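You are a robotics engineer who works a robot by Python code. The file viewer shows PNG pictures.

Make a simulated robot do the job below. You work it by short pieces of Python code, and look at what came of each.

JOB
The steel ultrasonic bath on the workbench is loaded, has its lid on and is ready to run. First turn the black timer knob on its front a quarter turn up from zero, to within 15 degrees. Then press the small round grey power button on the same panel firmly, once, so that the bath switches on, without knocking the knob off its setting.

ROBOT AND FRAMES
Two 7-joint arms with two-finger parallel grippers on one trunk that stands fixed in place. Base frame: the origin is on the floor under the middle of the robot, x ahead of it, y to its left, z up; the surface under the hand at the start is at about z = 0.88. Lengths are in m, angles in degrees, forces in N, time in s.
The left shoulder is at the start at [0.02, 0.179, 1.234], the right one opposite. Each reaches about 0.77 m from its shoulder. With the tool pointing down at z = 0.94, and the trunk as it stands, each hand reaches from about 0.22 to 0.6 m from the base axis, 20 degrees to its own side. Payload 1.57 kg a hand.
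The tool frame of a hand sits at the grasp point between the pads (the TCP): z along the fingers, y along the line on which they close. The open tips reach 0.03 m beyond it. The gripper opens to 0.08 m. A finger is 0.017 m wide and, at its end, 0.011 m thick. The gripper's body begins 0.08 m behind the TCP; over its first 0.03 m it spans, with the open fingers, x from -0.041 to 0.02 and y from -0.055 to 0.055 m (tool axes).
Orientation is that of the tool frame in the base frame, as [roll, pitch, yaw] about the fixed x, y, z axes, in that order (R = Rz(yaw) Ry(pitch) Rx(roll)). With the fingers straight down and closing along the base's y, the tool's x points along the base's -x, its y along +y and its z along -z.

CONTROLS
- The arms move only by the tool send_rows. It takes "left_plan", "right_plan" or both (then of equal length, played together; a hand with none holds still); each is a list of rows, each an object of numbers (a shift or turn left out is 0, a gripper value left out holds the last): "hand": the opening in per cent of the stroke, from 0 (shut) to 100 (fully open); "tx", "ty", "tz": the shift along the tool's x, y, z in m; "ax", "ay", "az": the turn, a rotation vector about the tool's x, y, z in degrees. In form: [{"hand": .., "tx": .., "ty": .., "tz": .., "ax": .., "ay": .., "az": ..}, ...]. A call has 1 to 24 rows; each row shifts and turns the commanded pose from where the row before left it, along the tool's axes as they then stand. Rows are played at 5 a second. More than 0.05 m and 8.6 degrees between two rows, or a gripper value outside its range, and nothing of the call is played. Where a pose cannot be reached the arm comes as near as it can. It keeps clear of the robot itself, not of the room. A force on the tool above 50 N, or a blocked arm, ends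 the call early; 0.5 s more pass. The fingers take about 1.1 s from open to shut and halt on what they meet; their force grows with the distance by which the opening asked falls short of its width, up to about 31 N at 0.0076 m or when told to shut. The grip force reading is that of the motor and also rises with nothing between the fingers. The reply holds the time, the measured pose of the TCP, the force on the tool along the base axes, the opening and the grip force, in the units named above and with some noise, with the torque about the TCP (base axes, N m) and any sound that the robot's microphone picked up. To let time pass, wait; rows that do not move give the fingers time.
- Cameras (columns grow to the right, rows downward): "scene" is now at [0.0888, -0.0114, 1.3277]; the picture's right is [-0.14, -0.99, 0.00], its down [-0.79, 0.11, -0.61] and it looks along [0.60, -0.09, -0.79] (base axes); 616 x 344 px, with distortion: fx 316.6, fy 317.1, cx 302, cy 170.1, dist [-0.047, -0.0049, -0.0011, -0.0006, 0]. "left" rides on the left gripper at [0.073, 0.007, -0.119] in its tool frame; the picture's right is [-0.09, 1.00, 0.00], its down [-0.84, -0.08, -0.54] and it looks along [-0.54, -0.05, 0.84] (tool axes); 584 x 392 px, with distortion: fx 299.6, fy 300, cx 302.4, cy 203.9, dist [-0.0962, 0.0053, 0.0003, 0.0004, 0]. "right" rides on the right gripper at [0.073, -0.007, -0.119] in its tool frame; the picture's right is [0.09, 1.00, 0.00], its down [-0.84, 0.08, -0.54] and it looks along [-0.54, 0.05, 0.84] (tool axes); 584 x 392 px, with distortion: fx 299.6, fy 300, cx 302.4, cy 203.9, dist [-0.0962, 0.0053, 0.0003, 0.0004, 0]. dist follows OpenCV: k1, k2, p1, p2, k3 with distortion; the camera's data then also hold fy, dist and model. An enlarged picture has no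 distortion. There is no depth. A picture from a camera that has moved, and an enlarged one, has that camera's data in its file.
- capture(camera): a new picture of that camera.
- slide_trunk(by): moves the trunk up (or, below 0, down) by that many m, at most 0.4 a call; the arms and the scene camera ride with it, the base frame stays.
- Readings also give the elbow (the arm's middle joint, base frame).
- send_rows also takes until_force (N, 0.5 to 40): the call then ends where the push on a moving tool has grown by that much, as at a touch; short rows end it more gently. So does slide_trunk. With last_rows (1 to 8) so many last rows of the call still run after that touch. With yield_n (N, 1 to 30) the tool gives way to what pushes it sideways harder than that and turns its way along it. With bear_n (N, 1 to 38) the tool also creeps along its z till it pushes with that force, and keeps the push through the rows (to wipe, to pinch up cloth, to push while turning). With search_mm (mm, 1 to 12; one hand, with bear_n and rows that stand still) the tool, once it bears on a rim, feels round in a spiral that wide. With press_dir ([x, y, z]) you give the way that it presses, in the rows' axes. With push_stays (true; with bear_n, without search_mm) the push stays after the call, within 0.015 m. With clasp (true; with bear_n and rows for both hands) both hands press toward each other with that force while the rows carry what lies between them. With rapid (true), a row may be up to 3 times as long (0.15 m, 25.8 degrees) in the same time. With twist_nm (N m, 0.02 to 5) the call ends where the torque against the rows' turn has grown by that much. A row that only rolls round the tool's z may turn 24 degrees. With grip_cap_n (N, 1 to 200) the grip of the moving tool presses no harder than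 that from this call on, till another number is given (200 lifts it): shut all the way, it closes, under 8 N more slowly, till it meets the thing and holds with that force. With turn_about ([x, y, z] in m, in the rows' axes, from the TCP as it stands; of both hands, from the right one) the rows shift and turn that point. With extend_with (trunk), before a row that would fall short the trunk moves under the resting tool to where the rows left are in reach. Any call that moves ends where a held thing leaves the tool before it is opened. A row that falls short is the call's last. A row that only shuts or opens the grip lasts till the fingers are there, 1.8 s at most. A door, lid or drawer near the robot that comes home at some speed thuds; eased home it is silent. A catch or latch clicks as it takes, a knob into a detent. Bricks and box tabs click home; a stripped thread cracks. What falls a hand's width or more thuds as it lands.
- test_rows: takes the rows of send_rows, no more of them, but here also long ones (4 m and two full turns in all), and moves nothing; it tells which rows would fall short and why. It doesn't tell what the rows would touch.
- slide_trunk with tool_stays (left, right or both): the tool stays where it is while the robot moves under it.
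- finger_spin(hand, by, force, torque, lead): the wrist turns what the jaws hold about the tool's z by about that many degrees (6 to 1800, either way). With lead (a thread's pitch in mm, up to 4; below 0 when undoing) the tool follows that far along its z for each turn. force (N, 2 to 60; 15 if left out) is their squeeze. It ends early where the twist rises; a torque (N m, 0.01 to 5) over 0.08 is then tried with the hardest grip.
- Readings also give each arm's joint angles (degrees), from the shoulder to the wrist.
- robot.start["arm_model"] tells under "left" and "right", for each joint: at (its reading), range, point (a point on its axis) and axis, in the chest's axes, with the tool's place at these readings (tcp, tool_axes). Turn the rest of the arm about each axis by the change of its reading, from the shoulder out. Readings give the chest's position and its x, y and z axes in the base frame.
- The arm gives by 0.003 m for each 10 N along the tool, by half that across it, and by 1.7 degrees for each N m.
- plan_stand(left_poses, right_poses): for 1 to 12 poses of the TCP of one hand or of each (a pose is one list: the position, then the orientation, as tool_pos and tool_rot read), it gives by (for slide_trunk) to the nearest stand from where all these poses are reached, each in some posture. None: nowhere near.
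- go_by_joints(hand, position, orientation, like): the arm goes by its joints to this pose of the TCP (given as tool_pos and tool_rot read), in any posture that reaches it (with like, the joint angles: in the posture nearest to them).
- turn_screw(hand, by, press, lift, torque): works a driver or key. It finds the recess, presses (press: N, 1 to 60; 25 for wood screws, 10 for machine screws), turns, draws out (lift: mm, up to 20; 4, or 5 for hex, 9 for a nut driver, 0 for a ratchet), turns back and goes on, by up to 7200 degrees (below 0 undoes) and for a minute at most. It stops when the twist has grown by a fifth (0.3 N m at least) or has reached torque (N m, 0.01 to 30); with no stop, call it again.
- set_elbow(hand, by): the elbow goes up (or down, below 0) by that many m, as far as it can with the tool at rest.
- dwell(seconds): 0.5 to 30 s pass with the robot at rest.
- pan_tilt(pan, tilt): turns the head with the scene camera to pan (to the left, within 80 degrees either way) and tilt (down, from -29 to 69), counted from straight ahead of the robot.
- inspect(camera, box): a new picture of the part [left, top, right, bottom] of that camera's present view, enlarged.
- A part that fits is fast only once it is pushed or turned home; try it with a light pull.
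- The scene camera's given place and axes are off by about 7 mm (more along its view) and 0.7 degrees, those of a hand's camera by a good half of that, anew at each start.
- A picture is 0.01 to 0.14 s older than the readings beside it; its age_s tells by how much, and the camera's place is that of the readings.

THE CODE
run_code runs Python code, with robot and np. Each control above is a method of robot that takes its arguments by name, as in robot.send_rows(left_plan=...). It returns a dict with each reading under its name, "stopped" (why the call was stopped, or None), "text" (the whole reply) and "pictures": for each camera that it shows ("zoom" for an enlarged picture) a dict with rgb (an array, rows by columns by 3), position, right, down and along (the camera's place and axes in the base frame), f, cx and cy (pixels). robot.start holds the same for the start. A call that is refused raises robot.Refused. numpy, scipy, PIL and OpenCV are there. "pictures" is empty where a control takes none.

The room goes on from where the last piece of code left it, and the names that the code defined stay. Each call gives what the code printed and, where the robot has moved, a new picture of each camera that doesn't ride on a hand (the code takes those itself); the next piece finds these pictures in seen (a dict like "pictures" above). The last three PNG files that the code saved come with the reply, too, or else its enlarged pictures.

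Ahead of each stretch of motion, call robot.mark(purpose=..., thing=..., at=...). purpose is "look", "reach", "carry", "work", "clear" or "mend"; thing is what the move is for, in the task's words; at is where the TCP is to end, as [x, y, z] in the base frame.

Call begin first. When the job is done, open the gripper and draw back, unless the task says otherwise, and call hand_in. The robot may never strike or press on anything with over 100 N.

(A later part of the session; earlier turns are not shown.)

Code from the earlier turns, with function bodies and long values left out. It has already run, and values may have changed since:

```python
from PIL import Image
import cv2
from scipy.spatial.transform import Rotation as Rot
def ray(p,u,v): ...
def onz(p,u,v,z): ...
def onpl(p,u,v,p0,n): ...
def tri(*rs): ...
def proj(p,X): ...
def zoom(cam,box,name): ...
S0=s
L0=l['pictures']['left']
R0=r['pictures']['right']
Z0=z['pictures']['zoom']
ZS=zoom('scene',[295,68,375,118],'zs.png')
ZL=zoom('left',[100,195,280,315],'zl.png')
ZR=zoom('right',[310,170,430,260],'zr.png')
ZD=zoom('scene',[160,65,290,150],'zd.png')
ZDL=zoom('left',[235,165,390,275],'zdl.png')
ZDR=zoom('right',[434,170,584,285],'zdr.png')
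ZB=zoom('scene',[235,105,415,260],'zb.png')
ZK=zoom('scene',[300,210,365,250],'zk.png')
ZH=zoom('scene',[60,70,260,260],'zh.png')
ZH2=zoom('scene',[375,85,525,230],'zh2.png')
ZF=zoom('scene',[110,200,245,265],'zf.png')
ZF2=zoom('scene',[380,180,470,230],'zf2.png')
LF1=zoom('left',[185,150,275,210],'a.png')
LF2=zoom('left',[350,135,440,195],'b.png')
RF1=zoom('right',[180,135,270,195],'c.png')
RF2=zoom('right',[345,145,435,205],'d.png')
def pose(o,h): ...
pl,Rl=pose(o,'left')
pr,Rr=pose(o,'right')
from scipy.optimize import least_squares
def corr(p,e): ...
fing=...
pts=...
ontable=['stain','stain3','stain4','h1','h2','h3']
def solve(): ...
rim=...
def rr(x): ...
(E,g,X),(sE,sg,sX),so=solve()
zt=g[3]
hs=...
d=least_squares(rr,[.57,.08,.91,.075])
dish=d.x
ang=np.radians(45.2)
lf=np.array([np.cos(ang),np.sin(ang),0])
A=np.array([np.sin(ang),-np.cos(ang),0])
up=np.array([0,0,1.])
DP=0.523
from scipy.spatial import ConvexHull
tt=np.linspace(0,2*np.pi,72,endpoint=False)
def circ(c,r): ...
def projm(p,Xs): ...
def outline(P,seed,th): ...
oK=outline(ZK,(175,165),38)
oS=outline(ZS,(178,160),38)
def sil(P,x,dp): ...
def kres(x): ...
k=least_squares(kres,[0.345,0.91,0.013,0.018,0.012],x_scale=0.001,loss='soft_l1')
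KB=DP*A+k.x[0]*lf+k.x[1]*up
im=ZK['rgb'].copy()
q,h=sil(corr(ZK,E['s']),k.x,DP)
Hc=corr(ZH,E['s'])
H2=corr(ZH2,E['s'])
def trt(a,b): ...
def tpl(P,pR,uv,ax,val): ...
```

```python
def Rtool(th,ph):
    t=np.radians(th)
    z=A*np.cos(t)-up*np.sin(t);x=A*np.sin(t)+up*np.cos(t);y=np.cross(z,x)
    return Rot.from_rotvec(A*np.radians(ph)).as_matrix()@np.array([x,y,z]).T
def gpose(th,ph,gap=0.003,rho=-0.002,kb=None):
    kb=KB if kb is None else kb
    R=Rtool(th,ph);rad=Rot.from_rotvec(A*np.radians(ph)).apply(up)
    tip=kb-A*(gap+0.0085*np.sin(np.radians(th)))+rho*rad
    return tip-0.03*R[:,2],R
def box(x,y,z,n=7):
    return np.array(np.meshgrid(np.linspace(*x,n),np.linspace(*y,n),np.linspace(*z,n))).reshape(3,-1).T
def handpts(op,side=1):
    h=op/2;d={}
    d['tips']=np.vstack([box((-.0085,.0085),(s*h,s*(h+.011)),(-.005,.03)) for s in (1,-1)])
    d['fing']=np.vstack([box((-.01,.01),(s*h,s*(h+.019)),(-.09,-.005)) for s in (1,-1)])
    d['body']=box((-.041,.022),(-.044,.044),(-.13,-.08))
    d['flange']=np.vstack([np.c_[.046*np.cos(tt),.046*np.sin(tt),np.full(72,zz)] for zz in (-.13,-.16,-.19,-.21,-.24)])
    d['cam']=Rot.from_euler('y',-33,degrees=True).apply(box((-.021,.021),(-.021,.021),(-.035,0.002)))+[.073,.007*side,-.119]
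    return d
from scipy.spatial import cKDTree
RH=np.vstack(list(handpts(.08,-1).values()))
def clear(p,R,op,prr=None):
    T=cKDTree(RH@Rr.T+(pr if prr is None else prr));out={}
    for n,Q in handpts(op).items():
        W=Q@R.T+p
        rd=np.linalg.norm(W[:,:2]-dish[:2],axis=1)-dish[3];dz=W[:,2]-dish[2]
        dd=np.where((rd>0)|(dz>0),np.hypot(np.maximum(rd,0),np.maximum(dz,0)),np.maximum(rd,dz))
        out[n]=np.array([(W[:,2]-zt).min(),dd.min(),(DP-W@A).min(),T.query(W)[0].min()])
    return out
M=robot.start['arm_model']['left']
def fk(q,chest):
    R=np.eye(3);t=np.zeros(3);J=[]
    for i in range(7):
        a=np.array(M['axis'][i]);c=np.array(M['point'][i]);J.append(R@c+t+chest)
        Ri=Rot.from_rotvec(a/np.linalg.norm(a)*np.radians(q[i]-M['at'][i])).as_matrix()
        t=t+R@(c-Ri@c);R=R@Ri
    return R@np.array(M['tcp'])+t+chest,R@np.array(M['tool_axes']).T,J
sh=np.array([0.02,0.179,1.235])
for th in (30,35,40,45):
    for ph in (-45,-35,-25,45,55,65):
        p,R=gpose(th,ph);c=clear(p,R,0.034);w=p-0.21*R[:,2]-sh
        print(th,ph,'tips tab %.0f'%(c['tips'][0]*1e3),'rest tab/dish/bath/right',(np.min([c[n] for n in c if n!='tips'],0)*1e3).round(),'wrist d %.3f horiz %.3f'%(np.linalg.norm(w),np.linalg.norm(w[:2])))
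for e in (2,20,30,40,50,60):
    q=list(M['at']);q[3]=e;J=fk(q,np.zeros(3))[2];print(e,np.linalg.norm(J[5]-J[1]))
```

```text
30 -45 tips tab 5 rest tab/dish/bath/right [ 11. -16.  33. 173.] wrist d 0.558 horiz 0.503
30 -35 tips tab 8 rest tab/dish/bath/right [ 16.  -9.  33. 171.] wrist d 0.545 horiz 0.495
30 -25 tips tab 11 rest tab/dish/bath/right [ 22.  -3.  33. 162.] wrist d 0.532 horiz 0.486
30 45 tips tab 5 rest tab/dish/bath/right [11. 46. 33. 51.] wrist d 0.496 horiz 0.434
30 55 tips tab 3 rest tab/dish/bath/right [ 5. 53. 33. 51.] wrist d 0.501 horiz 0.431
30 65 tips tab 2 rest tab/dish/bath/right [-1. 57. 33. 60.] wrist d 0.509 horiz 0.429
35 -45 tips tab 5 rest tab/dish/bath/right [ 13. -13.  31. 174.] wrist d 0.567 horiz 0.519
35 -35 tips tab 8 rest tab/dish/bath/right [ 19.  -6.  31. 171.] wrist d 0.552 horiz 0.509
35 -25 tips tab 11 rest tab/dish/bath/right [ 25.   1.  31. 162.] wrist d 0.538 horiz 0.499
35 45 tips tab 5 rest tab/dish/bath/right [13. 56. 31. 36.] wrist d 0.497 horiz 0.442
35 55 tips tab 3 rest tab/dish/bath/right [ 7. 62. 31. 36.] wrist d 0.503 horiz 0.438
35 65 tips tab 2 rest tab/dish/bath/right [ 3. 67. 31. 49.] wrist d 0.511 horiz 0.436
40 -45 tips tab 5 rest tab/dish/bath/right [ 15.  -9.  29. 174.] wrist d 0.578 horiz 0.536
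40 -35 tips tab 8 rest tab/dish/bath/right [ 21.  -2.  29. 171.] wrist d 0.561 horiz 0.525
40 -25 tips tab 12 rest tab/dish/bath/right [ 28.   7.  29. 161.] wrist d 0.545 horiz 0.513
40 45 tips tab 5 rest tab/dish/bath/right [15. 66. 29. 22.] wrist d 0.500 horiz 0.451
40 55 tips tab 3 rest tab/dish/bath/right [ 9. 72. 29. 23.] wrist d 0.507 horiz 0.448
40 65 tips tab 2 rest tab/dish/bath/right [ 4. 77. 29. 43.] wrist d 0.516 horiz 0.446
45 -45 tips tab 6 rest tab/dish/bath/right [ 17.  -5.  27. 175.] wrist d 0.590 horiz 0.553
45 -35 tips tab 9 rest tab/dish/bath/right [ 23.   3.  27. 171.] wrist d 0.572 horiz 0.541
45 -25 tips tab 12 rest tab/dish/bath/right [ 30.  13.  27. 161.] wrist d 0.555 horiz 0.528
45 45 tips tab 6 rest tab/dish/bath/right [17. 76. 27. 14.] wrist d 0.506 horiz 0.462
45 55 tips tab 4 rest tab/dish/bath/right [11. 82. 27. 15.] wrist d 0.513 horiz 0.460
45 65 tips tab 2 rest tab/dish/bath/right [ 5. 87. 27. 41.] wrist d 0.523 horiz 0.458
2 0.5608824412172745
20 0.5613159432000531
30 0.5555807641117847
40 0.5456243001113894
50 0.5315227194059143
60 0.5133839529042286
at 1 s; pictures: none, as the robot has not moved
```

```python
_hp=handpts
def handpts(op,side=1):
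    d=_hp(op,side)
    d['body']=np.vstack([box((-.02,.022),(-.043,.043),(-.13,-.08)),box((-.041,-.02),(-.029,.029),(-.13,-.08))])
    return d
RH=np.vstack(list(handpts(.08,-1).values()))
for th in (33,36,40,44):
    for ph in (-40,-35,-30,-25,40,50,55,60,65):
        p,R=gpose(th,ph,rho=-0.001);c=clear(p,R,0.032 if ph<0 else 0.028);w=p-0.21*R[:,2]-sh
        print(th,ph,'tips tab %.0f'%(c['tips'][0]*1e3),'rest tab/dish/bath/right',(np.min([c[n] for n in c if n!='tips'],0)*1e3).round(),'wrist d %.3f horiz %.3f'%(np.linalg.norm(w),np.linalg.norm(w[:2])))
def rows(p,R,poses,hands=None):
    out=[]
    for i,(p2,R2) in enumerate(poses):
        t=R.T@(p2-p);a=np.degrees(Rot.from_matrix(R.T@R2).as_rotvec())
        d=dict(zip(('tx','ty','tz','ax','ay','az'),map(float,np.r_[t,a])))
        if hands is not None: d['hand']=float(hands[i])
        out.append(d);p,R=p2,R2
    return out
for th,p0 in ((36,-30),(40,-32)):
    p,R=gpose(th,p0)
    print(np.degrees(Rot.from_matrix(Rl.T@R).as_rotvec()))
    mid=((pl+p)/2,Rot.from_euler('z',90,degrees=True).as_matrix()@Rl)
    ps=[mid,(p-0.05*R[:,2],R)]+[gpose(th,ph) for ph in np.linspace(p0,p0+90,13)]
    print(robot.test_rows(left_plan=rows(pl,Rl,ps))['text'])
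```

```text
33 -40 tips tab 8 rest tab/dish/bath/right [ 16.  -1.  32. 174.] wrist d 0.556 horiz 0.509
33 -35 tips tab 9 rest tab/dish/bath/right [ 19.   3.  32. 172.] wrist d 0.549 horiz 0.504
33 -30 tips tab 11 rest tab/dish/bath/right [ 22.   7.  32. 169.] wrist d 0.542 horiz 0.499
33 -25 tips tab 12 rest tab/dish/bath/right [ 25.  10.  32. 163.] wrist d 0.535 horiz 0.494
33 40 tips tab 9 rest tab/dish/bath/right [17. 51. 32. 41.] wrist d 0.494 horiz 0.440
33 50 tips tab 7 rest tab/dish/bath/right [12. 57. 32. 42.] wrist d 0.498 horiz 0.436
33 55 tips tab 6 rest tab/dish/bath/right [10. 59. 32. 41.] wrist d 0.502 horiz 0.435
33 60 tips tab 6 rest tab/dish/bath/right [ 8. 62. 32. 44.] wrist d 0.505 horiz 0.434
33 65 tips tab 5 rest tab/dish/bath/right [ 5. 64. 32. 52.] wrist d 0.510 horiz 0.433
36 -40 tips tab 8 rest tab/dish/bath/right [ 18.   1.  30. 174.] wrist d 0.561 horiz 0.518
36 -35 tips tab 9 rest tab/dish/bath/right [ 21.   6.  30. 172.] wrist d 0.554 horiz 0.513
36 -30 tips tab 11 rest tab/dish/bath/right [ 24.  10.  30. 169.] wrist d 0.546 horiz 0.507
36 -25 tips tab 13 rest tab/dish/bath/right [ 27.  14.  30. 163.] wrist d 0.539 horiz 0.502
36 40 tips tab 9 rest tab/dish/bath/right [19. 57. 30. 32.] wrist d 0.495 horiz 0.445
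36 50 tips tab 7 rest tab/dish/bath/right [13. 63. 30. 33.] wrist d 0.500 horiz 0.441
36 55 tips tab 6 rest tab/dish/bath/right [11. 65. 30. 33.] wrist d 0.503 horiz 0.440
36 60 tips tab 6 rest tab/dish/bath/right [ 8. 68. 30. 37.] wrist d 0.507 horiz 0.439
36 65 tips tab 5 rest tab/dish/bath/right [ 6. 70. 30. 46.] wrist d 0.512 horiz 0.438
40 -40 tips tab 8 rest tab/dish/bath/right [ 19.   6.  29. 174.] wrist d 0.570 horiz 0.531
40 -35 tips tab 10 rest tab/dish/bath/right [ 23.  10.  29. 172.] wrist d 0.561 horiz 0.525
40 -30 tips tab 11 rest tab/dish/bath/right [ 26.  14.  29. 169.] wrist d 0.553 horiz 0.519
40 -25 tips tab 13 rest tab/dish/bath/right [ 29.  19.  29. 162.] wrist d 0.545 horiz 0.513
40 40 tips tab 9 rest tab/dish/bath/right [21. 65. 29. 21.] wrist d 0.498 horiz 0.453
40 50 tips tab 7 rest tab/dish/bath/right [15. 71. 29. 22.] wrist d 0.503 horiz 0.449
40 55 tips tab 6 rest tab/dish/bath/right [12. 73. 29. 22.] wrist d 0.506 horiz 0.448
40 60 tips tab 6 rest tab/dish/bath/right [10. 76. 29. 29.] wrist d 0.511 horiz 0.447
40 65 tips tab 5 rest tab/dish/bath/right [ 7. 78. 29. 42.] wrist d 0.516 horiz 0.446
44 -40 tips tab 8 rest tab/dish/bath/right [ 21.  10.  27. 174.] wrist d 0.579 horiz 0.544
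44 -35 tips tab 10 rest tab/dish/bath/right [ 24.  15.  27. 172.] wrist d 0.570 horiz 0.538
44 -30 tips tab 12 rest tab/dish/bath/right [ 28.  19.  27. 170.] wrist d 0.561 horiz 0.531
44 -25 tips tab 13 rest tab/dish/bath/right [ 31.  23.  27. 162.] wrist d 0.553 horiz 0.525
44 40 tips tab 10 rest tab/dish/bath/right [22. 73. 27. 13.] wrist d 0.502 horiz 0.462
44 50 tips tab 8 rest tab/dish/bath/right [16. 79. 27. 14.] wrist d 0.507 horiz 0.458
44 55 tips tab 7 rest tab/dish/bath/right [13. 81. 27. 14.] wrist d 0.511 horiz 0.457
44 60 tips tab 6 rest tab/dish/bath/right [11. 84. 27. 26.] wrist d 0.516 horiz 0.456
44 65 tips tab 6 rest tab/dish/bath/right [ 8. 86. 27. 40.] wrist d 0.522 horiz 0.456
[  50.2314   60.3288 -133.301 ]
every row is in reach
[  44.2231   61.0346 -134.4296]
every row is in reach
at 1 s; pictures: scene
```

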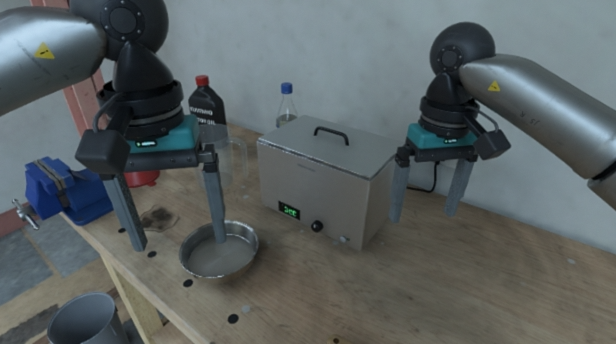

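```python
TH,PH0=38,-28
def ease(n,k=3):
    v=np.minimum(1,np.minimum(np.arange(1,n+1),np.arange(n,0,-1))/(k+0.5));return np.cumsum(v)/v.sum()
def slerp(R1,R2,s): return R1@Rot.from_rotvec(Rot.from_matrix(R1.T@R2).as_rotvec()*s).as_matrix()
pg,Rg=gpose(TH,PH0,rho=-0.001)
pre=pg-0.04*Rg[:,2]
c1=pl+(pre-pl)*0.33;c2=pre-0.06*Rg[:,2]
def bez(a,b,c,d,s): return (1-s)**3*a+3*(1-s)**2*s*b+3*(1-s)*s*s*c+s**3*d
ss=ease(22)
path=[(bez(pl,c1,c2,pre,s),slerp(Rl,Rg,s)) for s in ss]
hands=[100+(42-100)*s for s in ss]
plan=rows(pl,Rl,path,hands)
for (p,R),h,rw in zip(path,hands,plan):
    c=clear(p,R,h*0.0008);w=p-0.21*R[:,2]
    print(p,(np.min(list(c.values()),0)*1e3).round(),w,round(np.linalg.norm(w-sh),3),round(np.linalg.norm([rw[k] for k in('ax','ay','az')]),1))
print(robot.test_rows(left_plan=plan)['text'])
# way from knob to button
pe,Re=gpose(TH,PH0+90,rho=-0.001)
for back in (0,0.01,0.02):
  for ph in (62,50,40,30):
    p,R=gpose(TH,ph,rho=-0.001);print(back,ph,(np.min(list(clear(p-back*A,R,0.03).values()),0)*1e3).round())
for th in (25,30,38):
  for ph in (0,15):
    R=Rtool(th,ph);p=X['btn']-R@np.array([.0085,0,.03]);print('btn',th,ph,(np.min(list(clear(p,R,0).values()),0)*1e3).round(),(np.min(list(clear(p-0.03*A,R,0).values()),0)*1e3).round())
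```

```text
[0.396  0.0771 1.1241] [214. 193. 247. 219.] [0.3987 0.0798 1.334 ] 0.404 2.2
[0.4015 0.0727 1.1187] [207. 186. 238. 215.] [0.41   0.081  1.3284] 0.413 4.5
[0.4102 0.066  1.1105] [197. 175. 225. 208.] [0.4265 0.0835 1.3191] 0.426 6.7
[0.4207 0.0581 1.1006] [185. 163. 211. 201.] [0.4449 0.0872 1.3072] 0.441 7.9
[0.4316 0.0502 1.0904] [174. 150. 198. 196.] [0.4622 0.0916 1.294 ] 0.455 7.9
[0.4428 0.0422 1.08  ] [164. 137. 185. 191.] [0.478  0.0964 1.2798] 0.468 7.9
[0.4542 0.0342 1.0695] [153. 125. 173. 187.] [0.4923 0.1015 1.2648] 0.479 7.9
[0.4656 0.0262 1.059 ] [143. 114. 161. 185.] [0.5048 0.1066 1.249 ] 0.49 7.9
[0.4771 0.0182 1.0484] [134. 102. 148. 185.] [0.5154 0.1115 1.2326] 0.5 7.9
[0.4884 0.0102 1.0379] [125.  91. 136. 187.] [0.5242 0.1159 1.2158] 0.508 7.9
[0.4995 0.0022 1.0276] [116.  81. 123. 188.] [0.5309 0.1196 1.1989] 0.516 7.9
[ 0.5104 -0.0058  1.0175] [108.  72. 111. 188.] [0.5356 0.1224 1.1819] 0.521 7.9
[ 0.5208 -0.0137  1.0076] [ 99.  64.  99. 180.] [0.5384 0.1241 1.1651] 0.526 7.9
[ 0.5306 -0.0216  0.9981] [ 88.  57.  88. 172.] [0.5392 0.1246 1.1486] 0.529 7.9
[ 0.5399 -0.0293  0.989 ] [ 78.  53.  77. 166.] [0.5381 0.1237 1.1327] 0.531 7.9
[ 0.5485 -0.037   0.9804] [ 69.  50.  68. 164.] [0.5353 0.1213 1.1177] 0.532 7.9
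[ 0.5563 -0.0446  0.9723] [ 60.  43.  59. 164.] [0.5307 0.1173 1.1035] 0.531 7.9
[ 0.5632 -0.0521  0.9648] [ 51.  39.  51. 166.] [0.5247 0.1117 1.0905] 0.529 7.9
[ 0.569  -0.0595  0.958 ] [ 44.  35.  44. 166.] [0.5173 0.1043 1.0789] 0.527 7.9
[ 0.5732 -0.0657  0.9528] [ 38.  31.  39. 167.] [0.5099 0.0967 1.07  ] 0.523 6.7
[ 0.5755 -0.0698  0.9497] [ 35.  29.  36. 167.] [0.5046 0.091  1.0648] 0.521 4.5
[ 0.5764 -0.0718  0.9482] [ 33.  27.  35. 168.] [0.5018 0.0879 1.0624] 0.52 2.2
every row is in reach
0 62 [ 5. 73.  3. 37.]
0 50 [ 6. 67.  3. 27.]
0 40 [ 9. 61.  3. 26.]
0 30 [12. 55.  3. 42.]
0.01 62 [ 5. 70. 13. 40.]
0.01 50 [ 6. 63. 13. 34.]
0.01 40 [ 9. 58. 13. 33.]
0.01 30 [12. 51. 13. 46.]
0.02 62 [ 5. 67. 23. 45.]
0.02 50 [ 6. 61. 23. 40.]
0.02 40 [ 9. 55. 23. 40.]
0.02 30 [12. 49. 23. 52.]
btn 25 0 [11. 62.  4. 81.] [11. 58. 34. 99.]
btn 25 15 [ 9. 75.  4. 58.] [ 9. 68. 34. 78.]
btn 30 0 [12. 68.  4. 73.] [12. 61. 34. 90.]
btn 30 15 [ 9. 82.  4. 46.] [ 9. 73. 34. 67.]
btn 38 0 [13. 77.  4. 64.] [13. 68. 34. 75.]
btn 38 15 [11. 90.  4. 23.] [11. 83. 34. 44.]
at 1 s; pictures: scene
```

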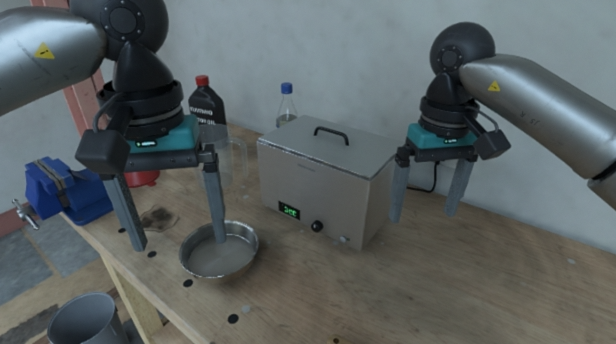

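```python
robot.mark(purpose='reach',thing='black timer knob',at=pg.tolist())
o=robot.send_rows(left_plan=plan)
print(o['text'])
p1,R1=pose(o,'left');print(p1-pre,np.degrees(Rot.from_matrix(Rg.T@R1).as_rotvec()))
L1=robot.capture(camera='left')['pictures']['left'];Image.fromarray(L1['rgb']).save('l1.png')
u=proj(corr(L1,E['l']),KB-0.007*A);print(u)
LK=zoom('left',[int(u[0]-75),int(u[1]-30),int(u[0]+75),int(u[1]+70)],'lk.png')
SK=zoom('scene',[200,150,380,270],'sk.png')
```

```text
time: 6.2
left_tool_pos: [0.5765, -0.0711, 0.9502]
left_tool_rot: [139.0, -44.0, -13.8]
left_wrist_force: [-0.7, 0.5, -0.4]
left_wrist_torque: [0.0, 0.03, 0.01]
left_grip_width: 0.0325
left_grasp_force: 0.1
left_joint angles: [65.2, 16.7, -78.8, 57.0, -70.6, 32.7, -16.7]
left_elbow: [0.2834, 0.2363, 1.1185]
right_tool_pos: [0.4498, -0.2562, 1.0761]
right_tool_rot: [180.0, 0.0, -180.0]
right_wrist_force: [0.3, 1.5, 0.2]
right_wrist_torque: [-0.02, -0.01, -0.03]
right_grip_width: 0.0802
right_grasp_force: 0.1
right_joint angles: [75.3, 48.7, -57.5, 89.0, -100.8, 110.8, -144.4]
right_elbow: [0.2259, -0.3851, 1.197]
left joints allow a turn about the tool's z of: [150.0, -250.0]
trunk travel left (down, up): [-0.287, 0.283]
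chest position: [0.0008, 0.0001, 1.2366]
chest axes: [[1.0, 0.0, 0.0], [0.0, 1.0, 0.0], [0.0, 0.0, 1.0]]
head pan, tilt: [-8.3, 31.0]
[0.0001 0.0007 0.002 ] [-0.1859 -0.0678 -0.0573]
[307.4241 145.2647]
at 6 s; pictures: scene, l1.png, lk.png, sk.png
```

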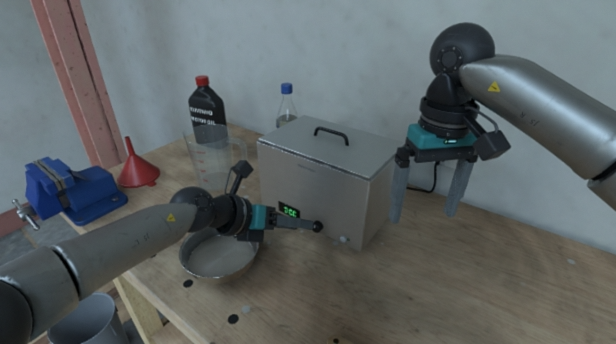

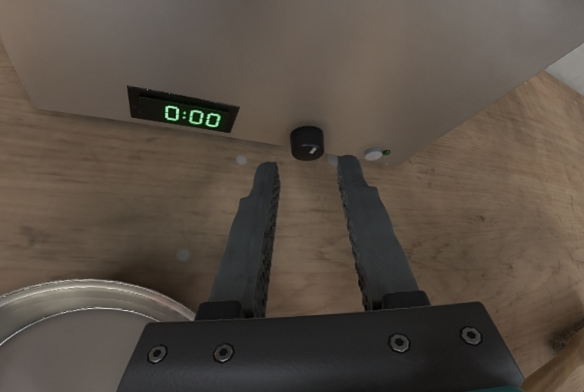

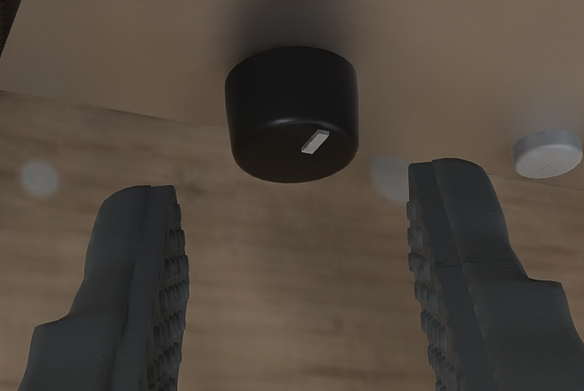

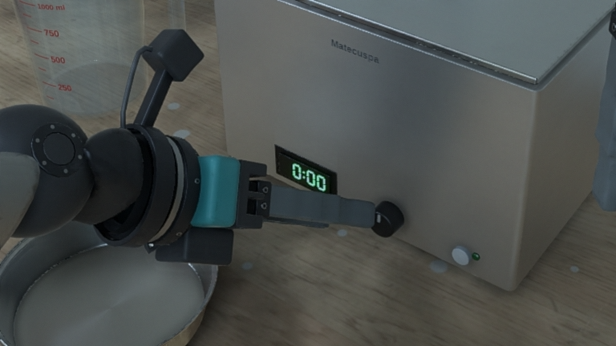

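```python
LB=zoom('left',[320,125,410,185],'lb.png')
SM=zoom('scene',[225,195,330,255],'sm.png')
def overlay(P,c,sets,name):
    im=P['rgb'].copy();Pc=corr(P,E[c])
    for W,col in sets:
        for u in projm(Pc,np.array(W)): cv2.circle(im,tuple(int(v) for v in u.round()),0,col)
    Image.fromarray(im).save(name)
def edges(x,y,z,n=25):
    o=[]
    for a in x:
        for b in y: o+=[[a,b,v] for v in np.linspace(*z,n)]
        for b in z: o+=[[a,v,b] for v in np.linspace(*y,n)]
    for a in y:
        for b in z: o+=[[v,a,b] for v in np.linspace(*x,n)]
    return np.array(o)
kn=np.vstack([circ(KB,k.x[2]),circ(KB-A*k.x[3],k.x[4])])
h=o['left_grip_width']/2+.0004
fg=np.vstack([edges((-.0083,.0083),(s*h,s*(h+.011)),(0,.0297)) for s in (1,-1)])@R1.T+p1
overlay(LK,'l',[(kn,(255,0,0)),(circ(X['btn'],.007),(255,0,0)),(fg,(0,255,0))],'lk.png')
overlay(SM,'s',[(kn,(255,0,0)),(fg,(0,255,0)),(edges((-.041,-.02),(-.02,.02),(-.14,-.095))@R1.T+p1,(255,255,0))],'sm.png')
```

```text
at 6 s; pictures: lb.png, lk.png, sm.png
```

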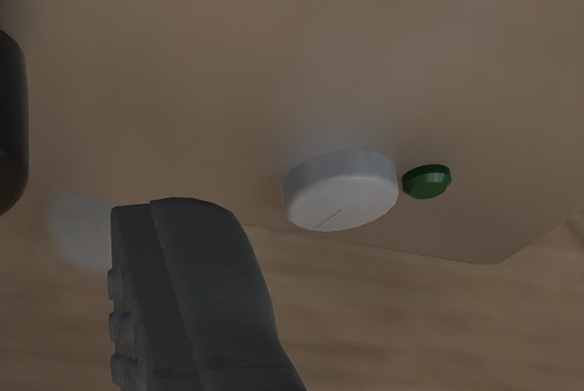

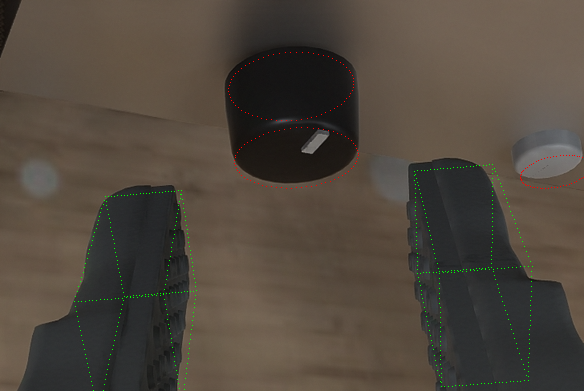

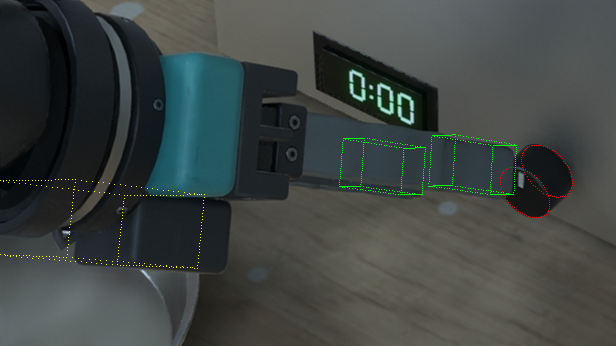

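```python
pts['btn'].append(('l',LB,(343,201)));pts['led'].append(('l',LB,(428,184)))
pts['stain2']=[('s',ZS,(73,178)),('s',ZK,(42,180)),('l',LK,(39,178))];ontable.append('stain2')
pts['stain3'].append(('l',L1,(183.5,255)))
pts['dTL'].append(('l',L1,(126,85)));pts['dBL'].append(('l',L1,(133,117)))
pts['ptop']=[('s',ZK,(151.5,127)),('l',LK,(323.5,134))]
pts['pbot']=[('s',ZK,(151.5,149)),('l',LK,(307,154))]
(E,g,X),(sE,sg,sX),so=solve();zt=g[3]
print(so.cost,len(so.fun),np.abs(so.fun).max());print(E,g)
for n in X: print(n,X[n],'A,lf',round(X[n]@A,4),round(X[n]@lf,4),[(c,(proj(corr(P,E[c]),X[n])-uv).round(1)) for c,P,uv in pts[n]])
for c,P,(p,R),sx,sy,uv in fing[:4]: print((proj(corr(P,E[c]),p+R@np.array([sx*g[0],sy*g[2],g[1]]))-uv))
for uv in [(175,185),(408,163)]: print(tpl(corr(LK,E['l']),(p1,R1),uv,2,g[1]))
print(LK['rgb'][40:52,292,0],LK['rgb'][178:188,292,0])
oL=outline(LK,(280,90),40)
def kres2(x):
    r=[]
    for P,c,oo in ((ZK,'s',oK),(ZS,'s',oS),(LK,'l',oL)):
        q,h=sil(corr(P,E[c]),x,x[5]);r+=list((oo@h.equations[:,:2].T+h.equations[:,2]).max(1))
    return r
k2=least_squares(kres2,np.r_[k.x,DP],x_scale=0.001,loss='cauchy');print(k2.x,np.std(k2.fun))
a=onz(corr(L1,E['l']),38,107,.89);b=onz(corr(LB,E['l']),490,264,.89);print(a,b,np.degrees(np.arctan2(*(a-b)[[1,0]])))
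```

```text
15.029527839779904 149 1.6972649736970795
{'s': array([ 0.0048, -0.0001,  0.0028, -0.0072,  0.0046,  0.0056]), 'l': array([-0.0039, -0.0011, -0.0059, -0.0041,  0.0007,  0.0016]), 'r': array([-0.0007,  0.0015, -0.0005, -0.0002, -0.0078,  0.0002])} [0.0083 0.0284 0.0407 0.8806]
btn [ 0.563  -0.171   0.9065] A,lf 0.52 0.2753 [('s', array([-0.4,  0.1])), ('l', array([0.6, 0.6])), ('r', array([-1.2,  0.4])), ('s', array([-0.5, -0.6])), ('l', array([0.8, 1.3]))]
led [ 0.5573 -0.1803  0.9102] A,lf 0.5225 0.2647 [('s', array([-0.1, -0.1])), ('l', array([ 0.7, -0.6])), ('r', array([-0.4,  0.7])), ('s', array([-0.4,  1.5])), ('l', array([ 0.9, -0.5]))]
stain [ 0.5808 -0.1613  0.8806] A,lf 0.5258 0.2948 [('s', array([ 0.3, -0.1])), ('l', array([0.1, 0.3])), ('s', array([0.2, 1.7]))]
stain3 [ 0.6033 -0.0223  0.8807] A,lf 0.4438 0.4093 [('s', array([0.3, 0.2])), ('l', array([-0.3,  0.3])), ('l', array([-0.2,  0.1])), ('r', array([-0. , -0.6])), ('l', array([-0.3,  0.1]))]
stain4 [ 0.5634 -0.2592  0.8806] A,lf 0.5824 0.213 [('s', array([ 0.2, -0.6])), ('l', array([ 0.1, -0.3]))]
h1 [0.519  0.1327 0.8806] A,lf 0.2748 0.4599 [('s', array([0.1, 0.2])), ('l', array([0.1, 0.1]))]
h2 [0.4343 0.048  0.8806] A,lf 0.2743 0.3401 [('s', array([-0. , -0.3])), ('l', array([0.1, 0.1])), ('r', array([-0. , -0.3]))]
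h3 [ 0.3492 -0.0368  0.8804] A,lf 0.2737 0.2199 [('s', array([0.2, 0.2])), ('l', array([-0.4,  0.1])), ('r', array([0.4, 0.3]))]
dishc [0.5655 0.073  0.8918] A,lf 0.3499 0.4503 [('l', array([-0. , -0.3])), ('r', array([-0. ,  0.2]))]
dTL [ 0.6864 -0.0511  0.9274] A,lf 0.5231 0.4474 [('s', array([ 0.1, -0.2])), ('l', array([-0.3,  0. ])), ('l', array([-0.1,  0.1]))]
dBL [ 0.6846 -0.0516  0.8994] A,lf 0.5222 0.4458 [('s', array([-0. , -0.5])), ('l', array([-1.2, -0.2])), ('l', array([-0.5,  0.3]))]
bh [ 0.3498 -0.1035  0.919 ] A,lf 0.3211 0.1731 [('s', array([-0.2,  0.4])), ('l', array([-0.1,  0.6])), ('r', array([ 0.1, -0.2]))]
stain2 [ 0.6278 -0.0963  0.8806] A,lf 0.5133 0.374 [('s', array([-0.4, -0.3])), ('s', array([-0.,  1.])), ('l', array([ 0. , -0.1]))]
ptop [ 0.5961 -0.1182  0.9232] A,lf 0.5062 0.3362 [('s', array([-0.4,  0.5])), ('l', array([ 0. , -0.1]))]
pbot [ 0.5958 -0.1182  0.9163] A,lf 0.5061 0.336 [('s', array([-0.5,  0.6])), ('l', array([ 0. , -0.1]))]
[ 0.2758 -1.0952]
[ 0.5818 -3.0437]
[-0.3213  1.2448]
[ 0.082  -1.2555]
[ 0.0091 -0.0175  0.0284]
[0.0095 0.0158 0.0284]
[43 42 39 37 37 35 26 20 21 22 21 21] [ 33  35  35  33  40  87 102  95  95  93]
[0.3361 0.912  0.0113 0.0146 0.0107 0.5234] 1.0552354416960894
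[ 0.7263 -0.0151  0.89  ] [ 0.5397 -0.2019  0.89  ] 45.02336541097341
at 6 s; pictures: none, as the robot has not moved
```

```python
DP=k2.x[5];KB=DP*A+k2.x[0]*lf+k2.x[1]*up
d=least_squares(rr,[.57,.08,.91,.075]);dish=d.x
PH0=-30
pg,Rg=gpose(TH,PH0,gap=0.0025,rho=-0.001)
print(dish,{n:(v*1e3).round() for n,v in clear(pg,Rg,.033).items()})
ss=ease(8,2)
plan=rows(p1,R1,[(p1+(pg-p1)*s,slerp(R1,Rg,s)) for s in ss])
robot.mark(purpose='reach',thing='black timer knob',at=pg.tolist())
o=robot.send_rows(left_plan=plan,until_force=5)
print(o['text'])
p2,R2=pose(o,'left');print(Rg.T@(p2-pg),np.degrees(Rot.from_matrix(Rg.T@R2).as_rotvec()))
L2=robot.capture(camera='left')['pictures']['left'];Image.fromarray(L2['rgb']).save('l2.png')
u=proj(corr(L2,E['l']),KB-0.007*A)
LK2=zoom('left',[int(u[0]-66),int(u[1]-40),int(u[0]+66),int(u[1]+48)],'lk.png')
SK2=zoom('scene',[225,190,365,270],'sk.png')
```

```text
[0.5639 0.0729 0.9234 0.0743] {'tips': array([ 11.,  83.,   3., 179.]), 'fing': array([ 25.,  28.,  29., 169.]), 'body': array([ 47.,  12.,  81., 169.]), 'flange': array([ 77.,  34., 105., 188.]), 'cam': array([145., 103.,  60., 204.])}
time: 8.7
left_tool_pos: [0.5905, -0.1033, 0.9239]
left_tool_rot: [136.7, -43.1, -11.9]
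left_wrist_force: [-0.7, 0.0, -0.2]
left_wrist_torque: [0.0, -0.01, 0.04]
left_grip_width: 0.0325
left_grasp_force: 0.1
left_joint angles: [62.9, 4.0, -72.4, 36.2, -65.1, 37.1, -30.8]
left_elbow: [0.2836, 0.1721, 1.1083]
right_tool_pos: [0.4499, -0.2562, 1.0761]
right_tool_rot: [180.0, 0.0, -180.0]
right_wrist_force: [0.4, 0.6, 0.9]
right_wrist_torque: [0.01, 0.02, 0.0]
right_grip_width: 0.0802
right_grasp_force: 0.1
right_joint angles: [75.3, 48.7, -57.5, 89.0, -100.8, 110.8, -144.4]
right_elbow: [0.2259, -0.3851, 1.197]
left joints allow a turn about the tool's z of: [140.0, -230.0]
trunk travel left (down, up): [-0.287, 0.283]
chest position: [0.0008, 0.0001, 1.2366]
chest axes: [[1.0, 0.0, 0.0], [0.0, 1.0, 0.0], [0.0, 0.0, 1.0]]
head pan, tilt: [-8.3, 31.0]
[-0.0031  0.0002  0.0022] [ 0.0532  0.1889 -0.1051]
at 9 s; pictures: scene, l2.png, lk.png, sk.png
```

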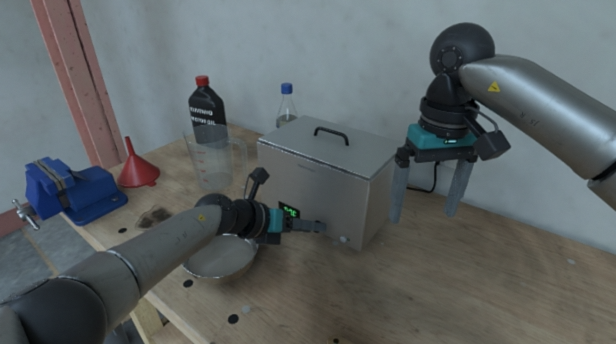

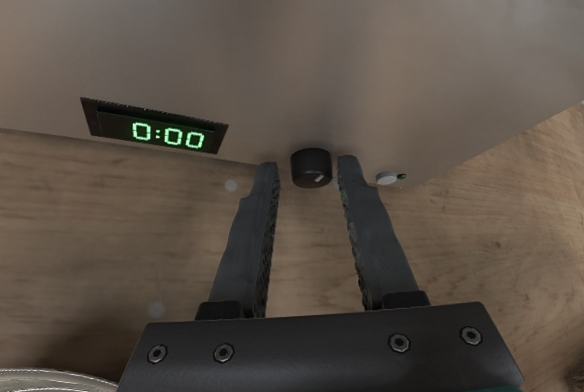

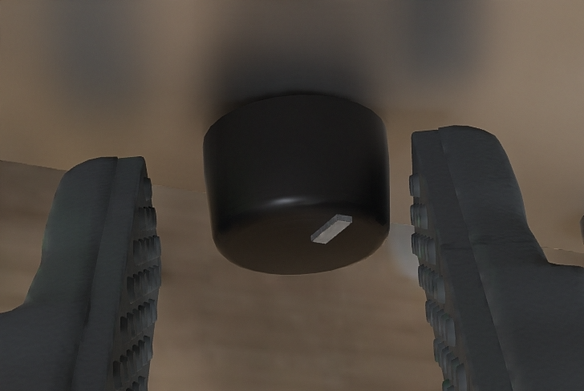

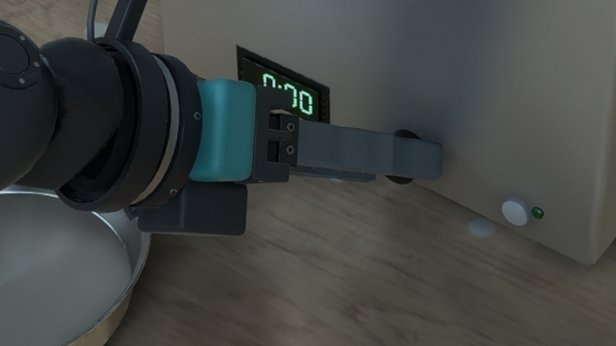

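```python
kn=np.vstack([circ(KB,k2.x[2]),circ(KB-A*k2.x[3],k2.x[4])])
h=o['left_grip_width']/2+.0004
fg=np.vstack([edges((-.0083,.0083),(s*h,s*(h+.011)),(0,.0284)) for s in (1,-1)])@R2.T+p2
overlay(LK2,'l',[(kn,(255,0,0)),(fg,(0,255,0)),([X['ptop'],X['pbot']],(0,0,255))],'lk.png')
SM=zoom('scene',[285,207,350,247],'sm.png')
overlay(SM,'s',[(kn,(255,0,0)),(fg,(0,255,0))],'sm.png')
print(R2.T@(KB-p2),R2.T@(KB-0.015*A-p2),R2.T@A)
print(proj(corr(LK2,E['l']),X['ptop']),proj(corr(LK2,E['l']),X['pbot']))
print(R2.T@(L2['position']-p2),R1.T@(L1['position']-p1))
```

```text
[ 0.0085 -0.0001  0.0333] [-0.0006 -0.0001  0.0215] [0.6131 0.0019 0.79  ]
[344.0356 218.6109] [318.3223 242.0253]
[ 0.0741  0.0056 -0.1193] [ 0.0729  0.0066 -0.118 ]
at 9 s; pictures: lk.png, sm.png
```

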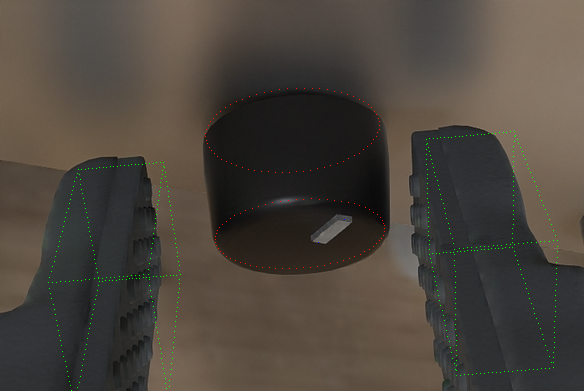

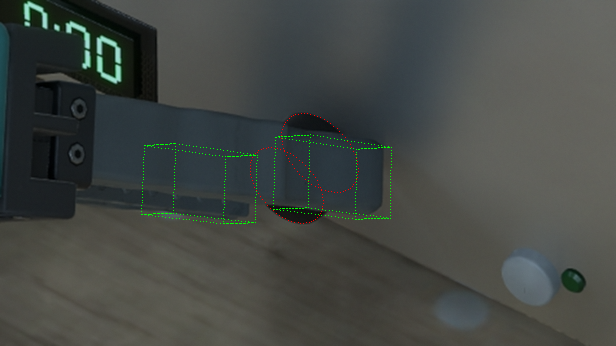

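```python
def camR(p):
    C=np.array([p['right'],p['down'],p['along']]).T;u,_,vt=np.linalg.svd(C);return u@vt
tc=Rl.T@(L0['position']-pl);Rc=Rl.T@camR(L0);print(tc)
def now():
    p=robot.capture(camera='left')['pictures']['left'];R=camR(p)@Rc.T;return p['position']-R@tc,R,p
for i in range(2):
    p3,R3,L3=now();print(p3,Rg.T@(p3-pg),np.degrees(Rot.from_matrix(Rg.T@R3).as_rotvec()))
Rx=camR(L1)@Rc.T;px=L1['position']-Rx@tc;print('pre',px,px-pre)
print(R3.T@(KB-p3),R3.T@(KB-0.015*A-p3),R3.T@A)
for uv in [(146,157),(412,132)]: print(tpl(corr(LK2,E['l']),(p3,R3),uv,2,g[1]))
print('gap',DP-(p3+R3@np.array([.0085,0,.03]))@A)
```

```text
[ 0.0729  0.0073 -0.1204]
[ 0.5926 -0.1028  0.923 ] [-0.0023 -0.0019  0.003 ] [ 0.1346 -0.0341 -0.0344]
[ 0.5926 -0.1028  0.923 ] [-0.0023 -0.0019  0.003 ] [ 0.1346 -0.0341 -0.0344]
pre [ 0.5778 -0.0724  0.9485] [ 0.0014 -0.0006  0.0003]
[0.0079 0.0019 0.0325] [-0.0013  0.0019  0.0206] [0.6161 0.0022 0.7876]
[ 0.0081 -0.0168  0.0284]
[0.0083 0.0171 0.0284]
gap 0.0015738147034446426
at 9 s; pictures: none, as the robot has not moved
```

```python
tc=np.array([0.073,0.007,-0.119]);tcr=np.array([0.073,-0.007,-0.119])
pl2=L0['position']-Rl@tc;pr2=R0['position']-Rr@tcr;print(pl2-pl,pr2-pr)
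fing=[(c,P,((pl2,Rl) if pR[0] is pl else (pr2,Rr)),sx,sy,uv) for c,P,pR,sx,sy,uv in fing]
pts['ptop'].append(('l',LK2,(344,221)));pts['pbot'].append(('l',LK2,(318,242)))
pts['stain2'].append(('l',L2,(231,185.5)));pts['stain3'].append(('l',L2,(157,309)));pts['dTL'].append(('l',L2,(80,96.5)))
(E,g,X),(sE,sg,sX),so=solve();zt=g[3]
print(so.cost,len(so.fun),np.abs(so.fun).max());print(E,g)
for n in ('btn','led','dTL','dBL','ptop','pbot'): print(n,X[n],'A,lf',round(X[n]@A,4),round(X[n]@lf,4),[(c,(proj(corr(P,E[c]),X[n])-uv).round(1)) for c,P,uv in pts[n]])
k2=least_squares(kres2,k2.x,x_scale=0.001,loss='cauchy');print(k2.x,np.std(k2.fun))
DP=k2.x[5];KB=DP*A+k2.x[0]*lf+k2.x[1]*up
p3,R3,L3=now()
print(R3.T@(KB-p3),R3.T@(KB-0.015*A-p3),'gap',DP-(p3+R3@np.array([.0085,0,.03]))@A)
for uv in [(146,157),(412,132)]: print(tpl(corr(LK2,E['l']),(p3,R3),uv,2,g[1]))
pg,Rg=gpose(TH,PH0,gap=0.0027,rho=-0.002);print(R3.T@(pg-p3))
pr=pr2
for ph in (-30,-15,30,45,60):
    print(ph,(np.min(list(clear(*gpose(TH,ph,gap=0.0027,rho=-0.002),.022).values()),0)*1e3).round())
```

```text
[0.0001 0.0003 0.0014] [-0.001  -0.0005  0.0009]
19.16340165250239 159 1.828561130815036
{'s': array([ 0.0046, -0.001 ,  0.0021, -0.0094,  0.0057,  0.0066]), 'l': array([-0.0035, -0.0006, -0.0064, -0.0028, -0.0004,  0.0039]), 'r': array([-0.001 ,  0.0004, -0.001 , -0.0012, -0.0086,  0.0017])} [0.0083 0.0294 0.0407 0.8801]
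btn [ 0.5625 -0.1715  0.9062] A,lf 0.52 0.2746 [('s', array([-0.7,  0.6])), ('l', array([0.5, 0.5])), ('r', array([-1.1,  0.3])), ('s', array([ 0.1, -1.7])), ('l', array([0.7, 1.3]))]
led [ 0.5567 -0.1808  0.9099] A,lf 0.5225 0.264 [('s', array([-0.4,  0.4])), ('l', array([ 0.6, -0.6])), ('r', array([-0.3,  0.7])), ('s', array([0.2, 0.5])), ('l', array([ 0.7, -0.4]))]
dTL [ 0.6872 -0.0522  0.926 ] A,lf 0.5244 0.4471 [('s', array([0.7, 0.3])), ('l', array([-0.7, -0.5])), ('l', array([1. , 0.3])), ('l', array([-1.1, -0.2]))]
dBL [ 0.6856 -0.0523  0.898 ] A,lf 0.5233 0.446 [('s', array([-0.1, -0.4])), ('l', array([-0.8, -0.3])), ('l', array([-0.3,  0.1]))]
ptop [ 0.5956 -0.1183  0.923 ] A,lf 0.5059 0.3357 [('s', array([-1.2, -0.5])), ('l', array([0.1, 1.4])), ('l', array([ 0. , -1.3]))]
pbot [ 0.5955 -0.1186  0.916 ] A,lf 0.5061 0.3354 [('s', array([-0.3, -0.2])), ('l', array([0. , 0.4])), ('l', array([ 0. , -0.4]))]
[0.3355 0.9115 0.0113 0.0146 0.0107 0.5236] 1.0168229793621926
[0.0076 0.0019 0.0345] [-0.0017  0.0019  0.0226] gap 0.002952145773334358
[ 0.0082 -0.0168  0.0294]
[0.0083 0.0171 0.0294]
[ 0.0011  0.0018 -0.0006]
-30 [ 13.  12.   3. 170.]
-15 [ 17.  24.   3. 149.]
30 [13. 54.  3. 43.]
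45 [10. 63.  3. 28.]
60 [ 8. 72.  3. 34.]
at 9 s; pictures: none, as the robot has not moved
```

```python
robot.mark(purpose='reach',thing='black timer knob',at=pg.tolist())
plan=rows(p3,R3,[(pg,Rg)],[36])+[{'hand':0},{'hand':0},{'hand':0}]
o=robot.send_rows(left_plan=plan,grip_cap_n=24)
print(o['text'])
p4,R4,L4=now();print(Rg.T@(p4-pg),np.degrees(Rot.from_matrix(Rg.T@R4).as_rotvec()))
u=proj(corr(L4,E['l']),KB-0.007*A)
LK4=zoom('left',[int(u[0]-66),int(u[1]-40),int(u[0]+66),int(u[1]+48)],'lk.png')
Image.fromarray(L4['rgb']).save('l2.png')
```

```text
time: 9.9
left_tool_pos: [0.5917, -0.1032, 0.9286]
left_tool_rot: [136.9, -43.3, -11.9]
left_wrist_force: [2.7, 0.0, 0.2]
left_mean force: [2.31, -0.33, 0.05]
left_wrist_torque: [0.01, -0.04, 0.04]
left_grip_width: 0.0228
left_grasp_force: 20.9
left_joint angles: [63.2, 4.6, -73.0, 37.7, -65.6, 36.4, -29.4]
left_elbow: [0.2869, 0.1775, 1.1085]
right_tool_pos: [0.4502, -0.2563, 1.0759]
right_tool_rot: [180.0, 0.0, -180.0]
right_wrist_force: [-0.2, -1.1, 0.1]
right_mean force: [-0.04, 0.32, -0.22]
right_wrist_torque: [0.01, -0.02, 0.0]
right_grip_width: 0.0802
right_grasp_force: 0.0
right_joint angles: [75.3, 48.7, -57.5, 89.0, -100.8, 110.8, -144.4]
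right_elbow: [0.2259, -0.3851, 1.197]
left joints allow a turn about the tool's z of: [140.0, -230.0]
trunk travel left (down, up): [-0.287, 0.283]
chest position: [0.0012, 0.0001, 1.2366]
chest axes: [[1.0, 0.0, -0.0003], [0.0, 1.0, 0.0], [0.0003, 0.0, 1.0]]
head pan, tilt: [-8.3, 31.0]
[ 0.0008  0.0004 -0.0007] [ 0.2512  0.0652 -0.0408]
at 10 s; pictures: scene, lk.png, l2.png
```

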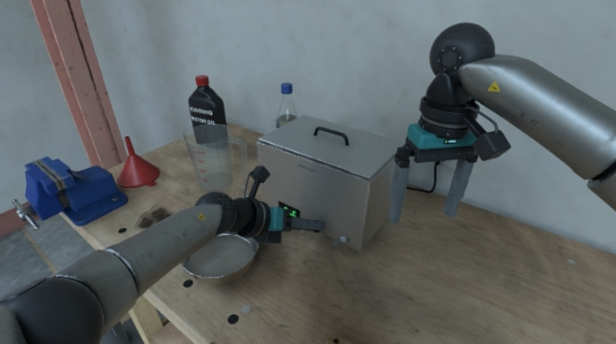

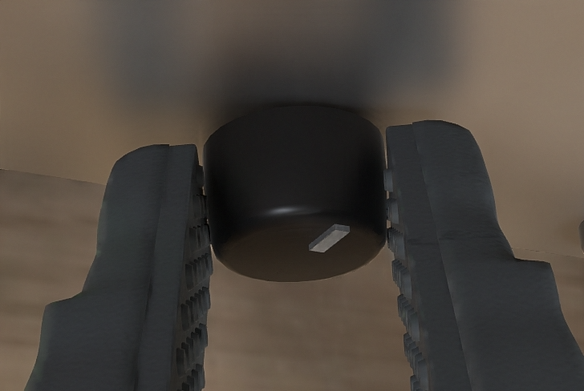

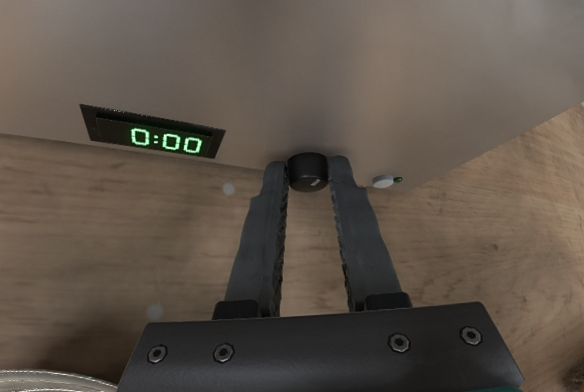

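```python
cax=R4.T@(KB-0.009*A-p4);print(cax);cax[1]=0.0;C=p4+R4@cax
def turned(p,R,a):
    Q=Rot.from_rotvec(A*np.radians(a)).as_matrix();return C+Q@(p-C),Q@R
path=[turned(p4,R4,90*s) for s in ease(20,2)]
plan=rows(p4,R4,path)
t=robot.test_rows(left_plan=plan)['text'];print(t)
if 'every row is in reach' in t:
    robot.mark(purpose='work',thing='black timer knob',at=path[-1][0].tolist())
    o=robot.send_rows(left_plan=plan,twist_nm=0.4)
    print(o['text'],o['stopped'])
    p5,R5,L5=now();print(R5.T@(p5-path[-1][0]),np.degrees(Rot.from_matrix(R5@R4.T).as_rotvec())@A)
    u=proj(corr(L5,E['l']),KB-0.007*A)
    LK5=zoom('left',[int(u[0]-66),int(u[1]-40),int(u[0]+66),int(u[1]+48)],'lk.png')
    Image.fromarray(L5['rgb']).save('l2.png')
    SK5=zoom('scene',[255,185,375,260],'sk.png')
```

```text
[ 0.0001 -0.0002  0.0286]
every row is in reach
time: 14.4
left_tool_pos: [0.5745, -0.1204, 0.9211]
left_tool_rot: [-110.1, -23.0, -91.8]
left_wrist_force: [0.6, 1.4, -3.0]
left_wrist_torque: [-0.01, 0.03, -0.01]
left_grip_width: 0.0227
left_grasp_force: 20.8
left_joint angles: [85.0, -18.2, -147.9, 62.1, -162.8, 56.2, 73.5]
left_elbow: [0.2891, 0.0765, 1.1841]
right_tool_pos: [0.4499, -0.2561, 1.076]
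right_tool_rot: [180.0, 0.0, -180.0]
right_wrist_force: [-0.1, -0.5, 0.0]
right_wrist_torque: [0.08, 0.0, 0.0]
right_grip_width: 0.0802
right_grasp_force: 0.0
right_joint angles: [75.4, 48.6, -57.5, 89.0, -100.7, 110.9, -144.4]
right_elbow: [0.2259, -0.3851, 1.197]
left joints allow a turn about the tool's z of: [0.0, 0.0]
trunk travel left (down, up): [-0.287, 0.283]
chest position: [0.0016, 0.0006, 1.2332]
chest axes: [[1.0, 0.0, -0.0001], [0.0, 1.0, -0.0001], [0.0001, 0.0001, 1.0]]
head pan, tilt: [-8.3, 31.0]
heard: click None
[ 0.0014 -0.0004 -0.0014] 89.78507993323853
at 14 s; pictures: scene, lk.png, l2.png, sk.png
```

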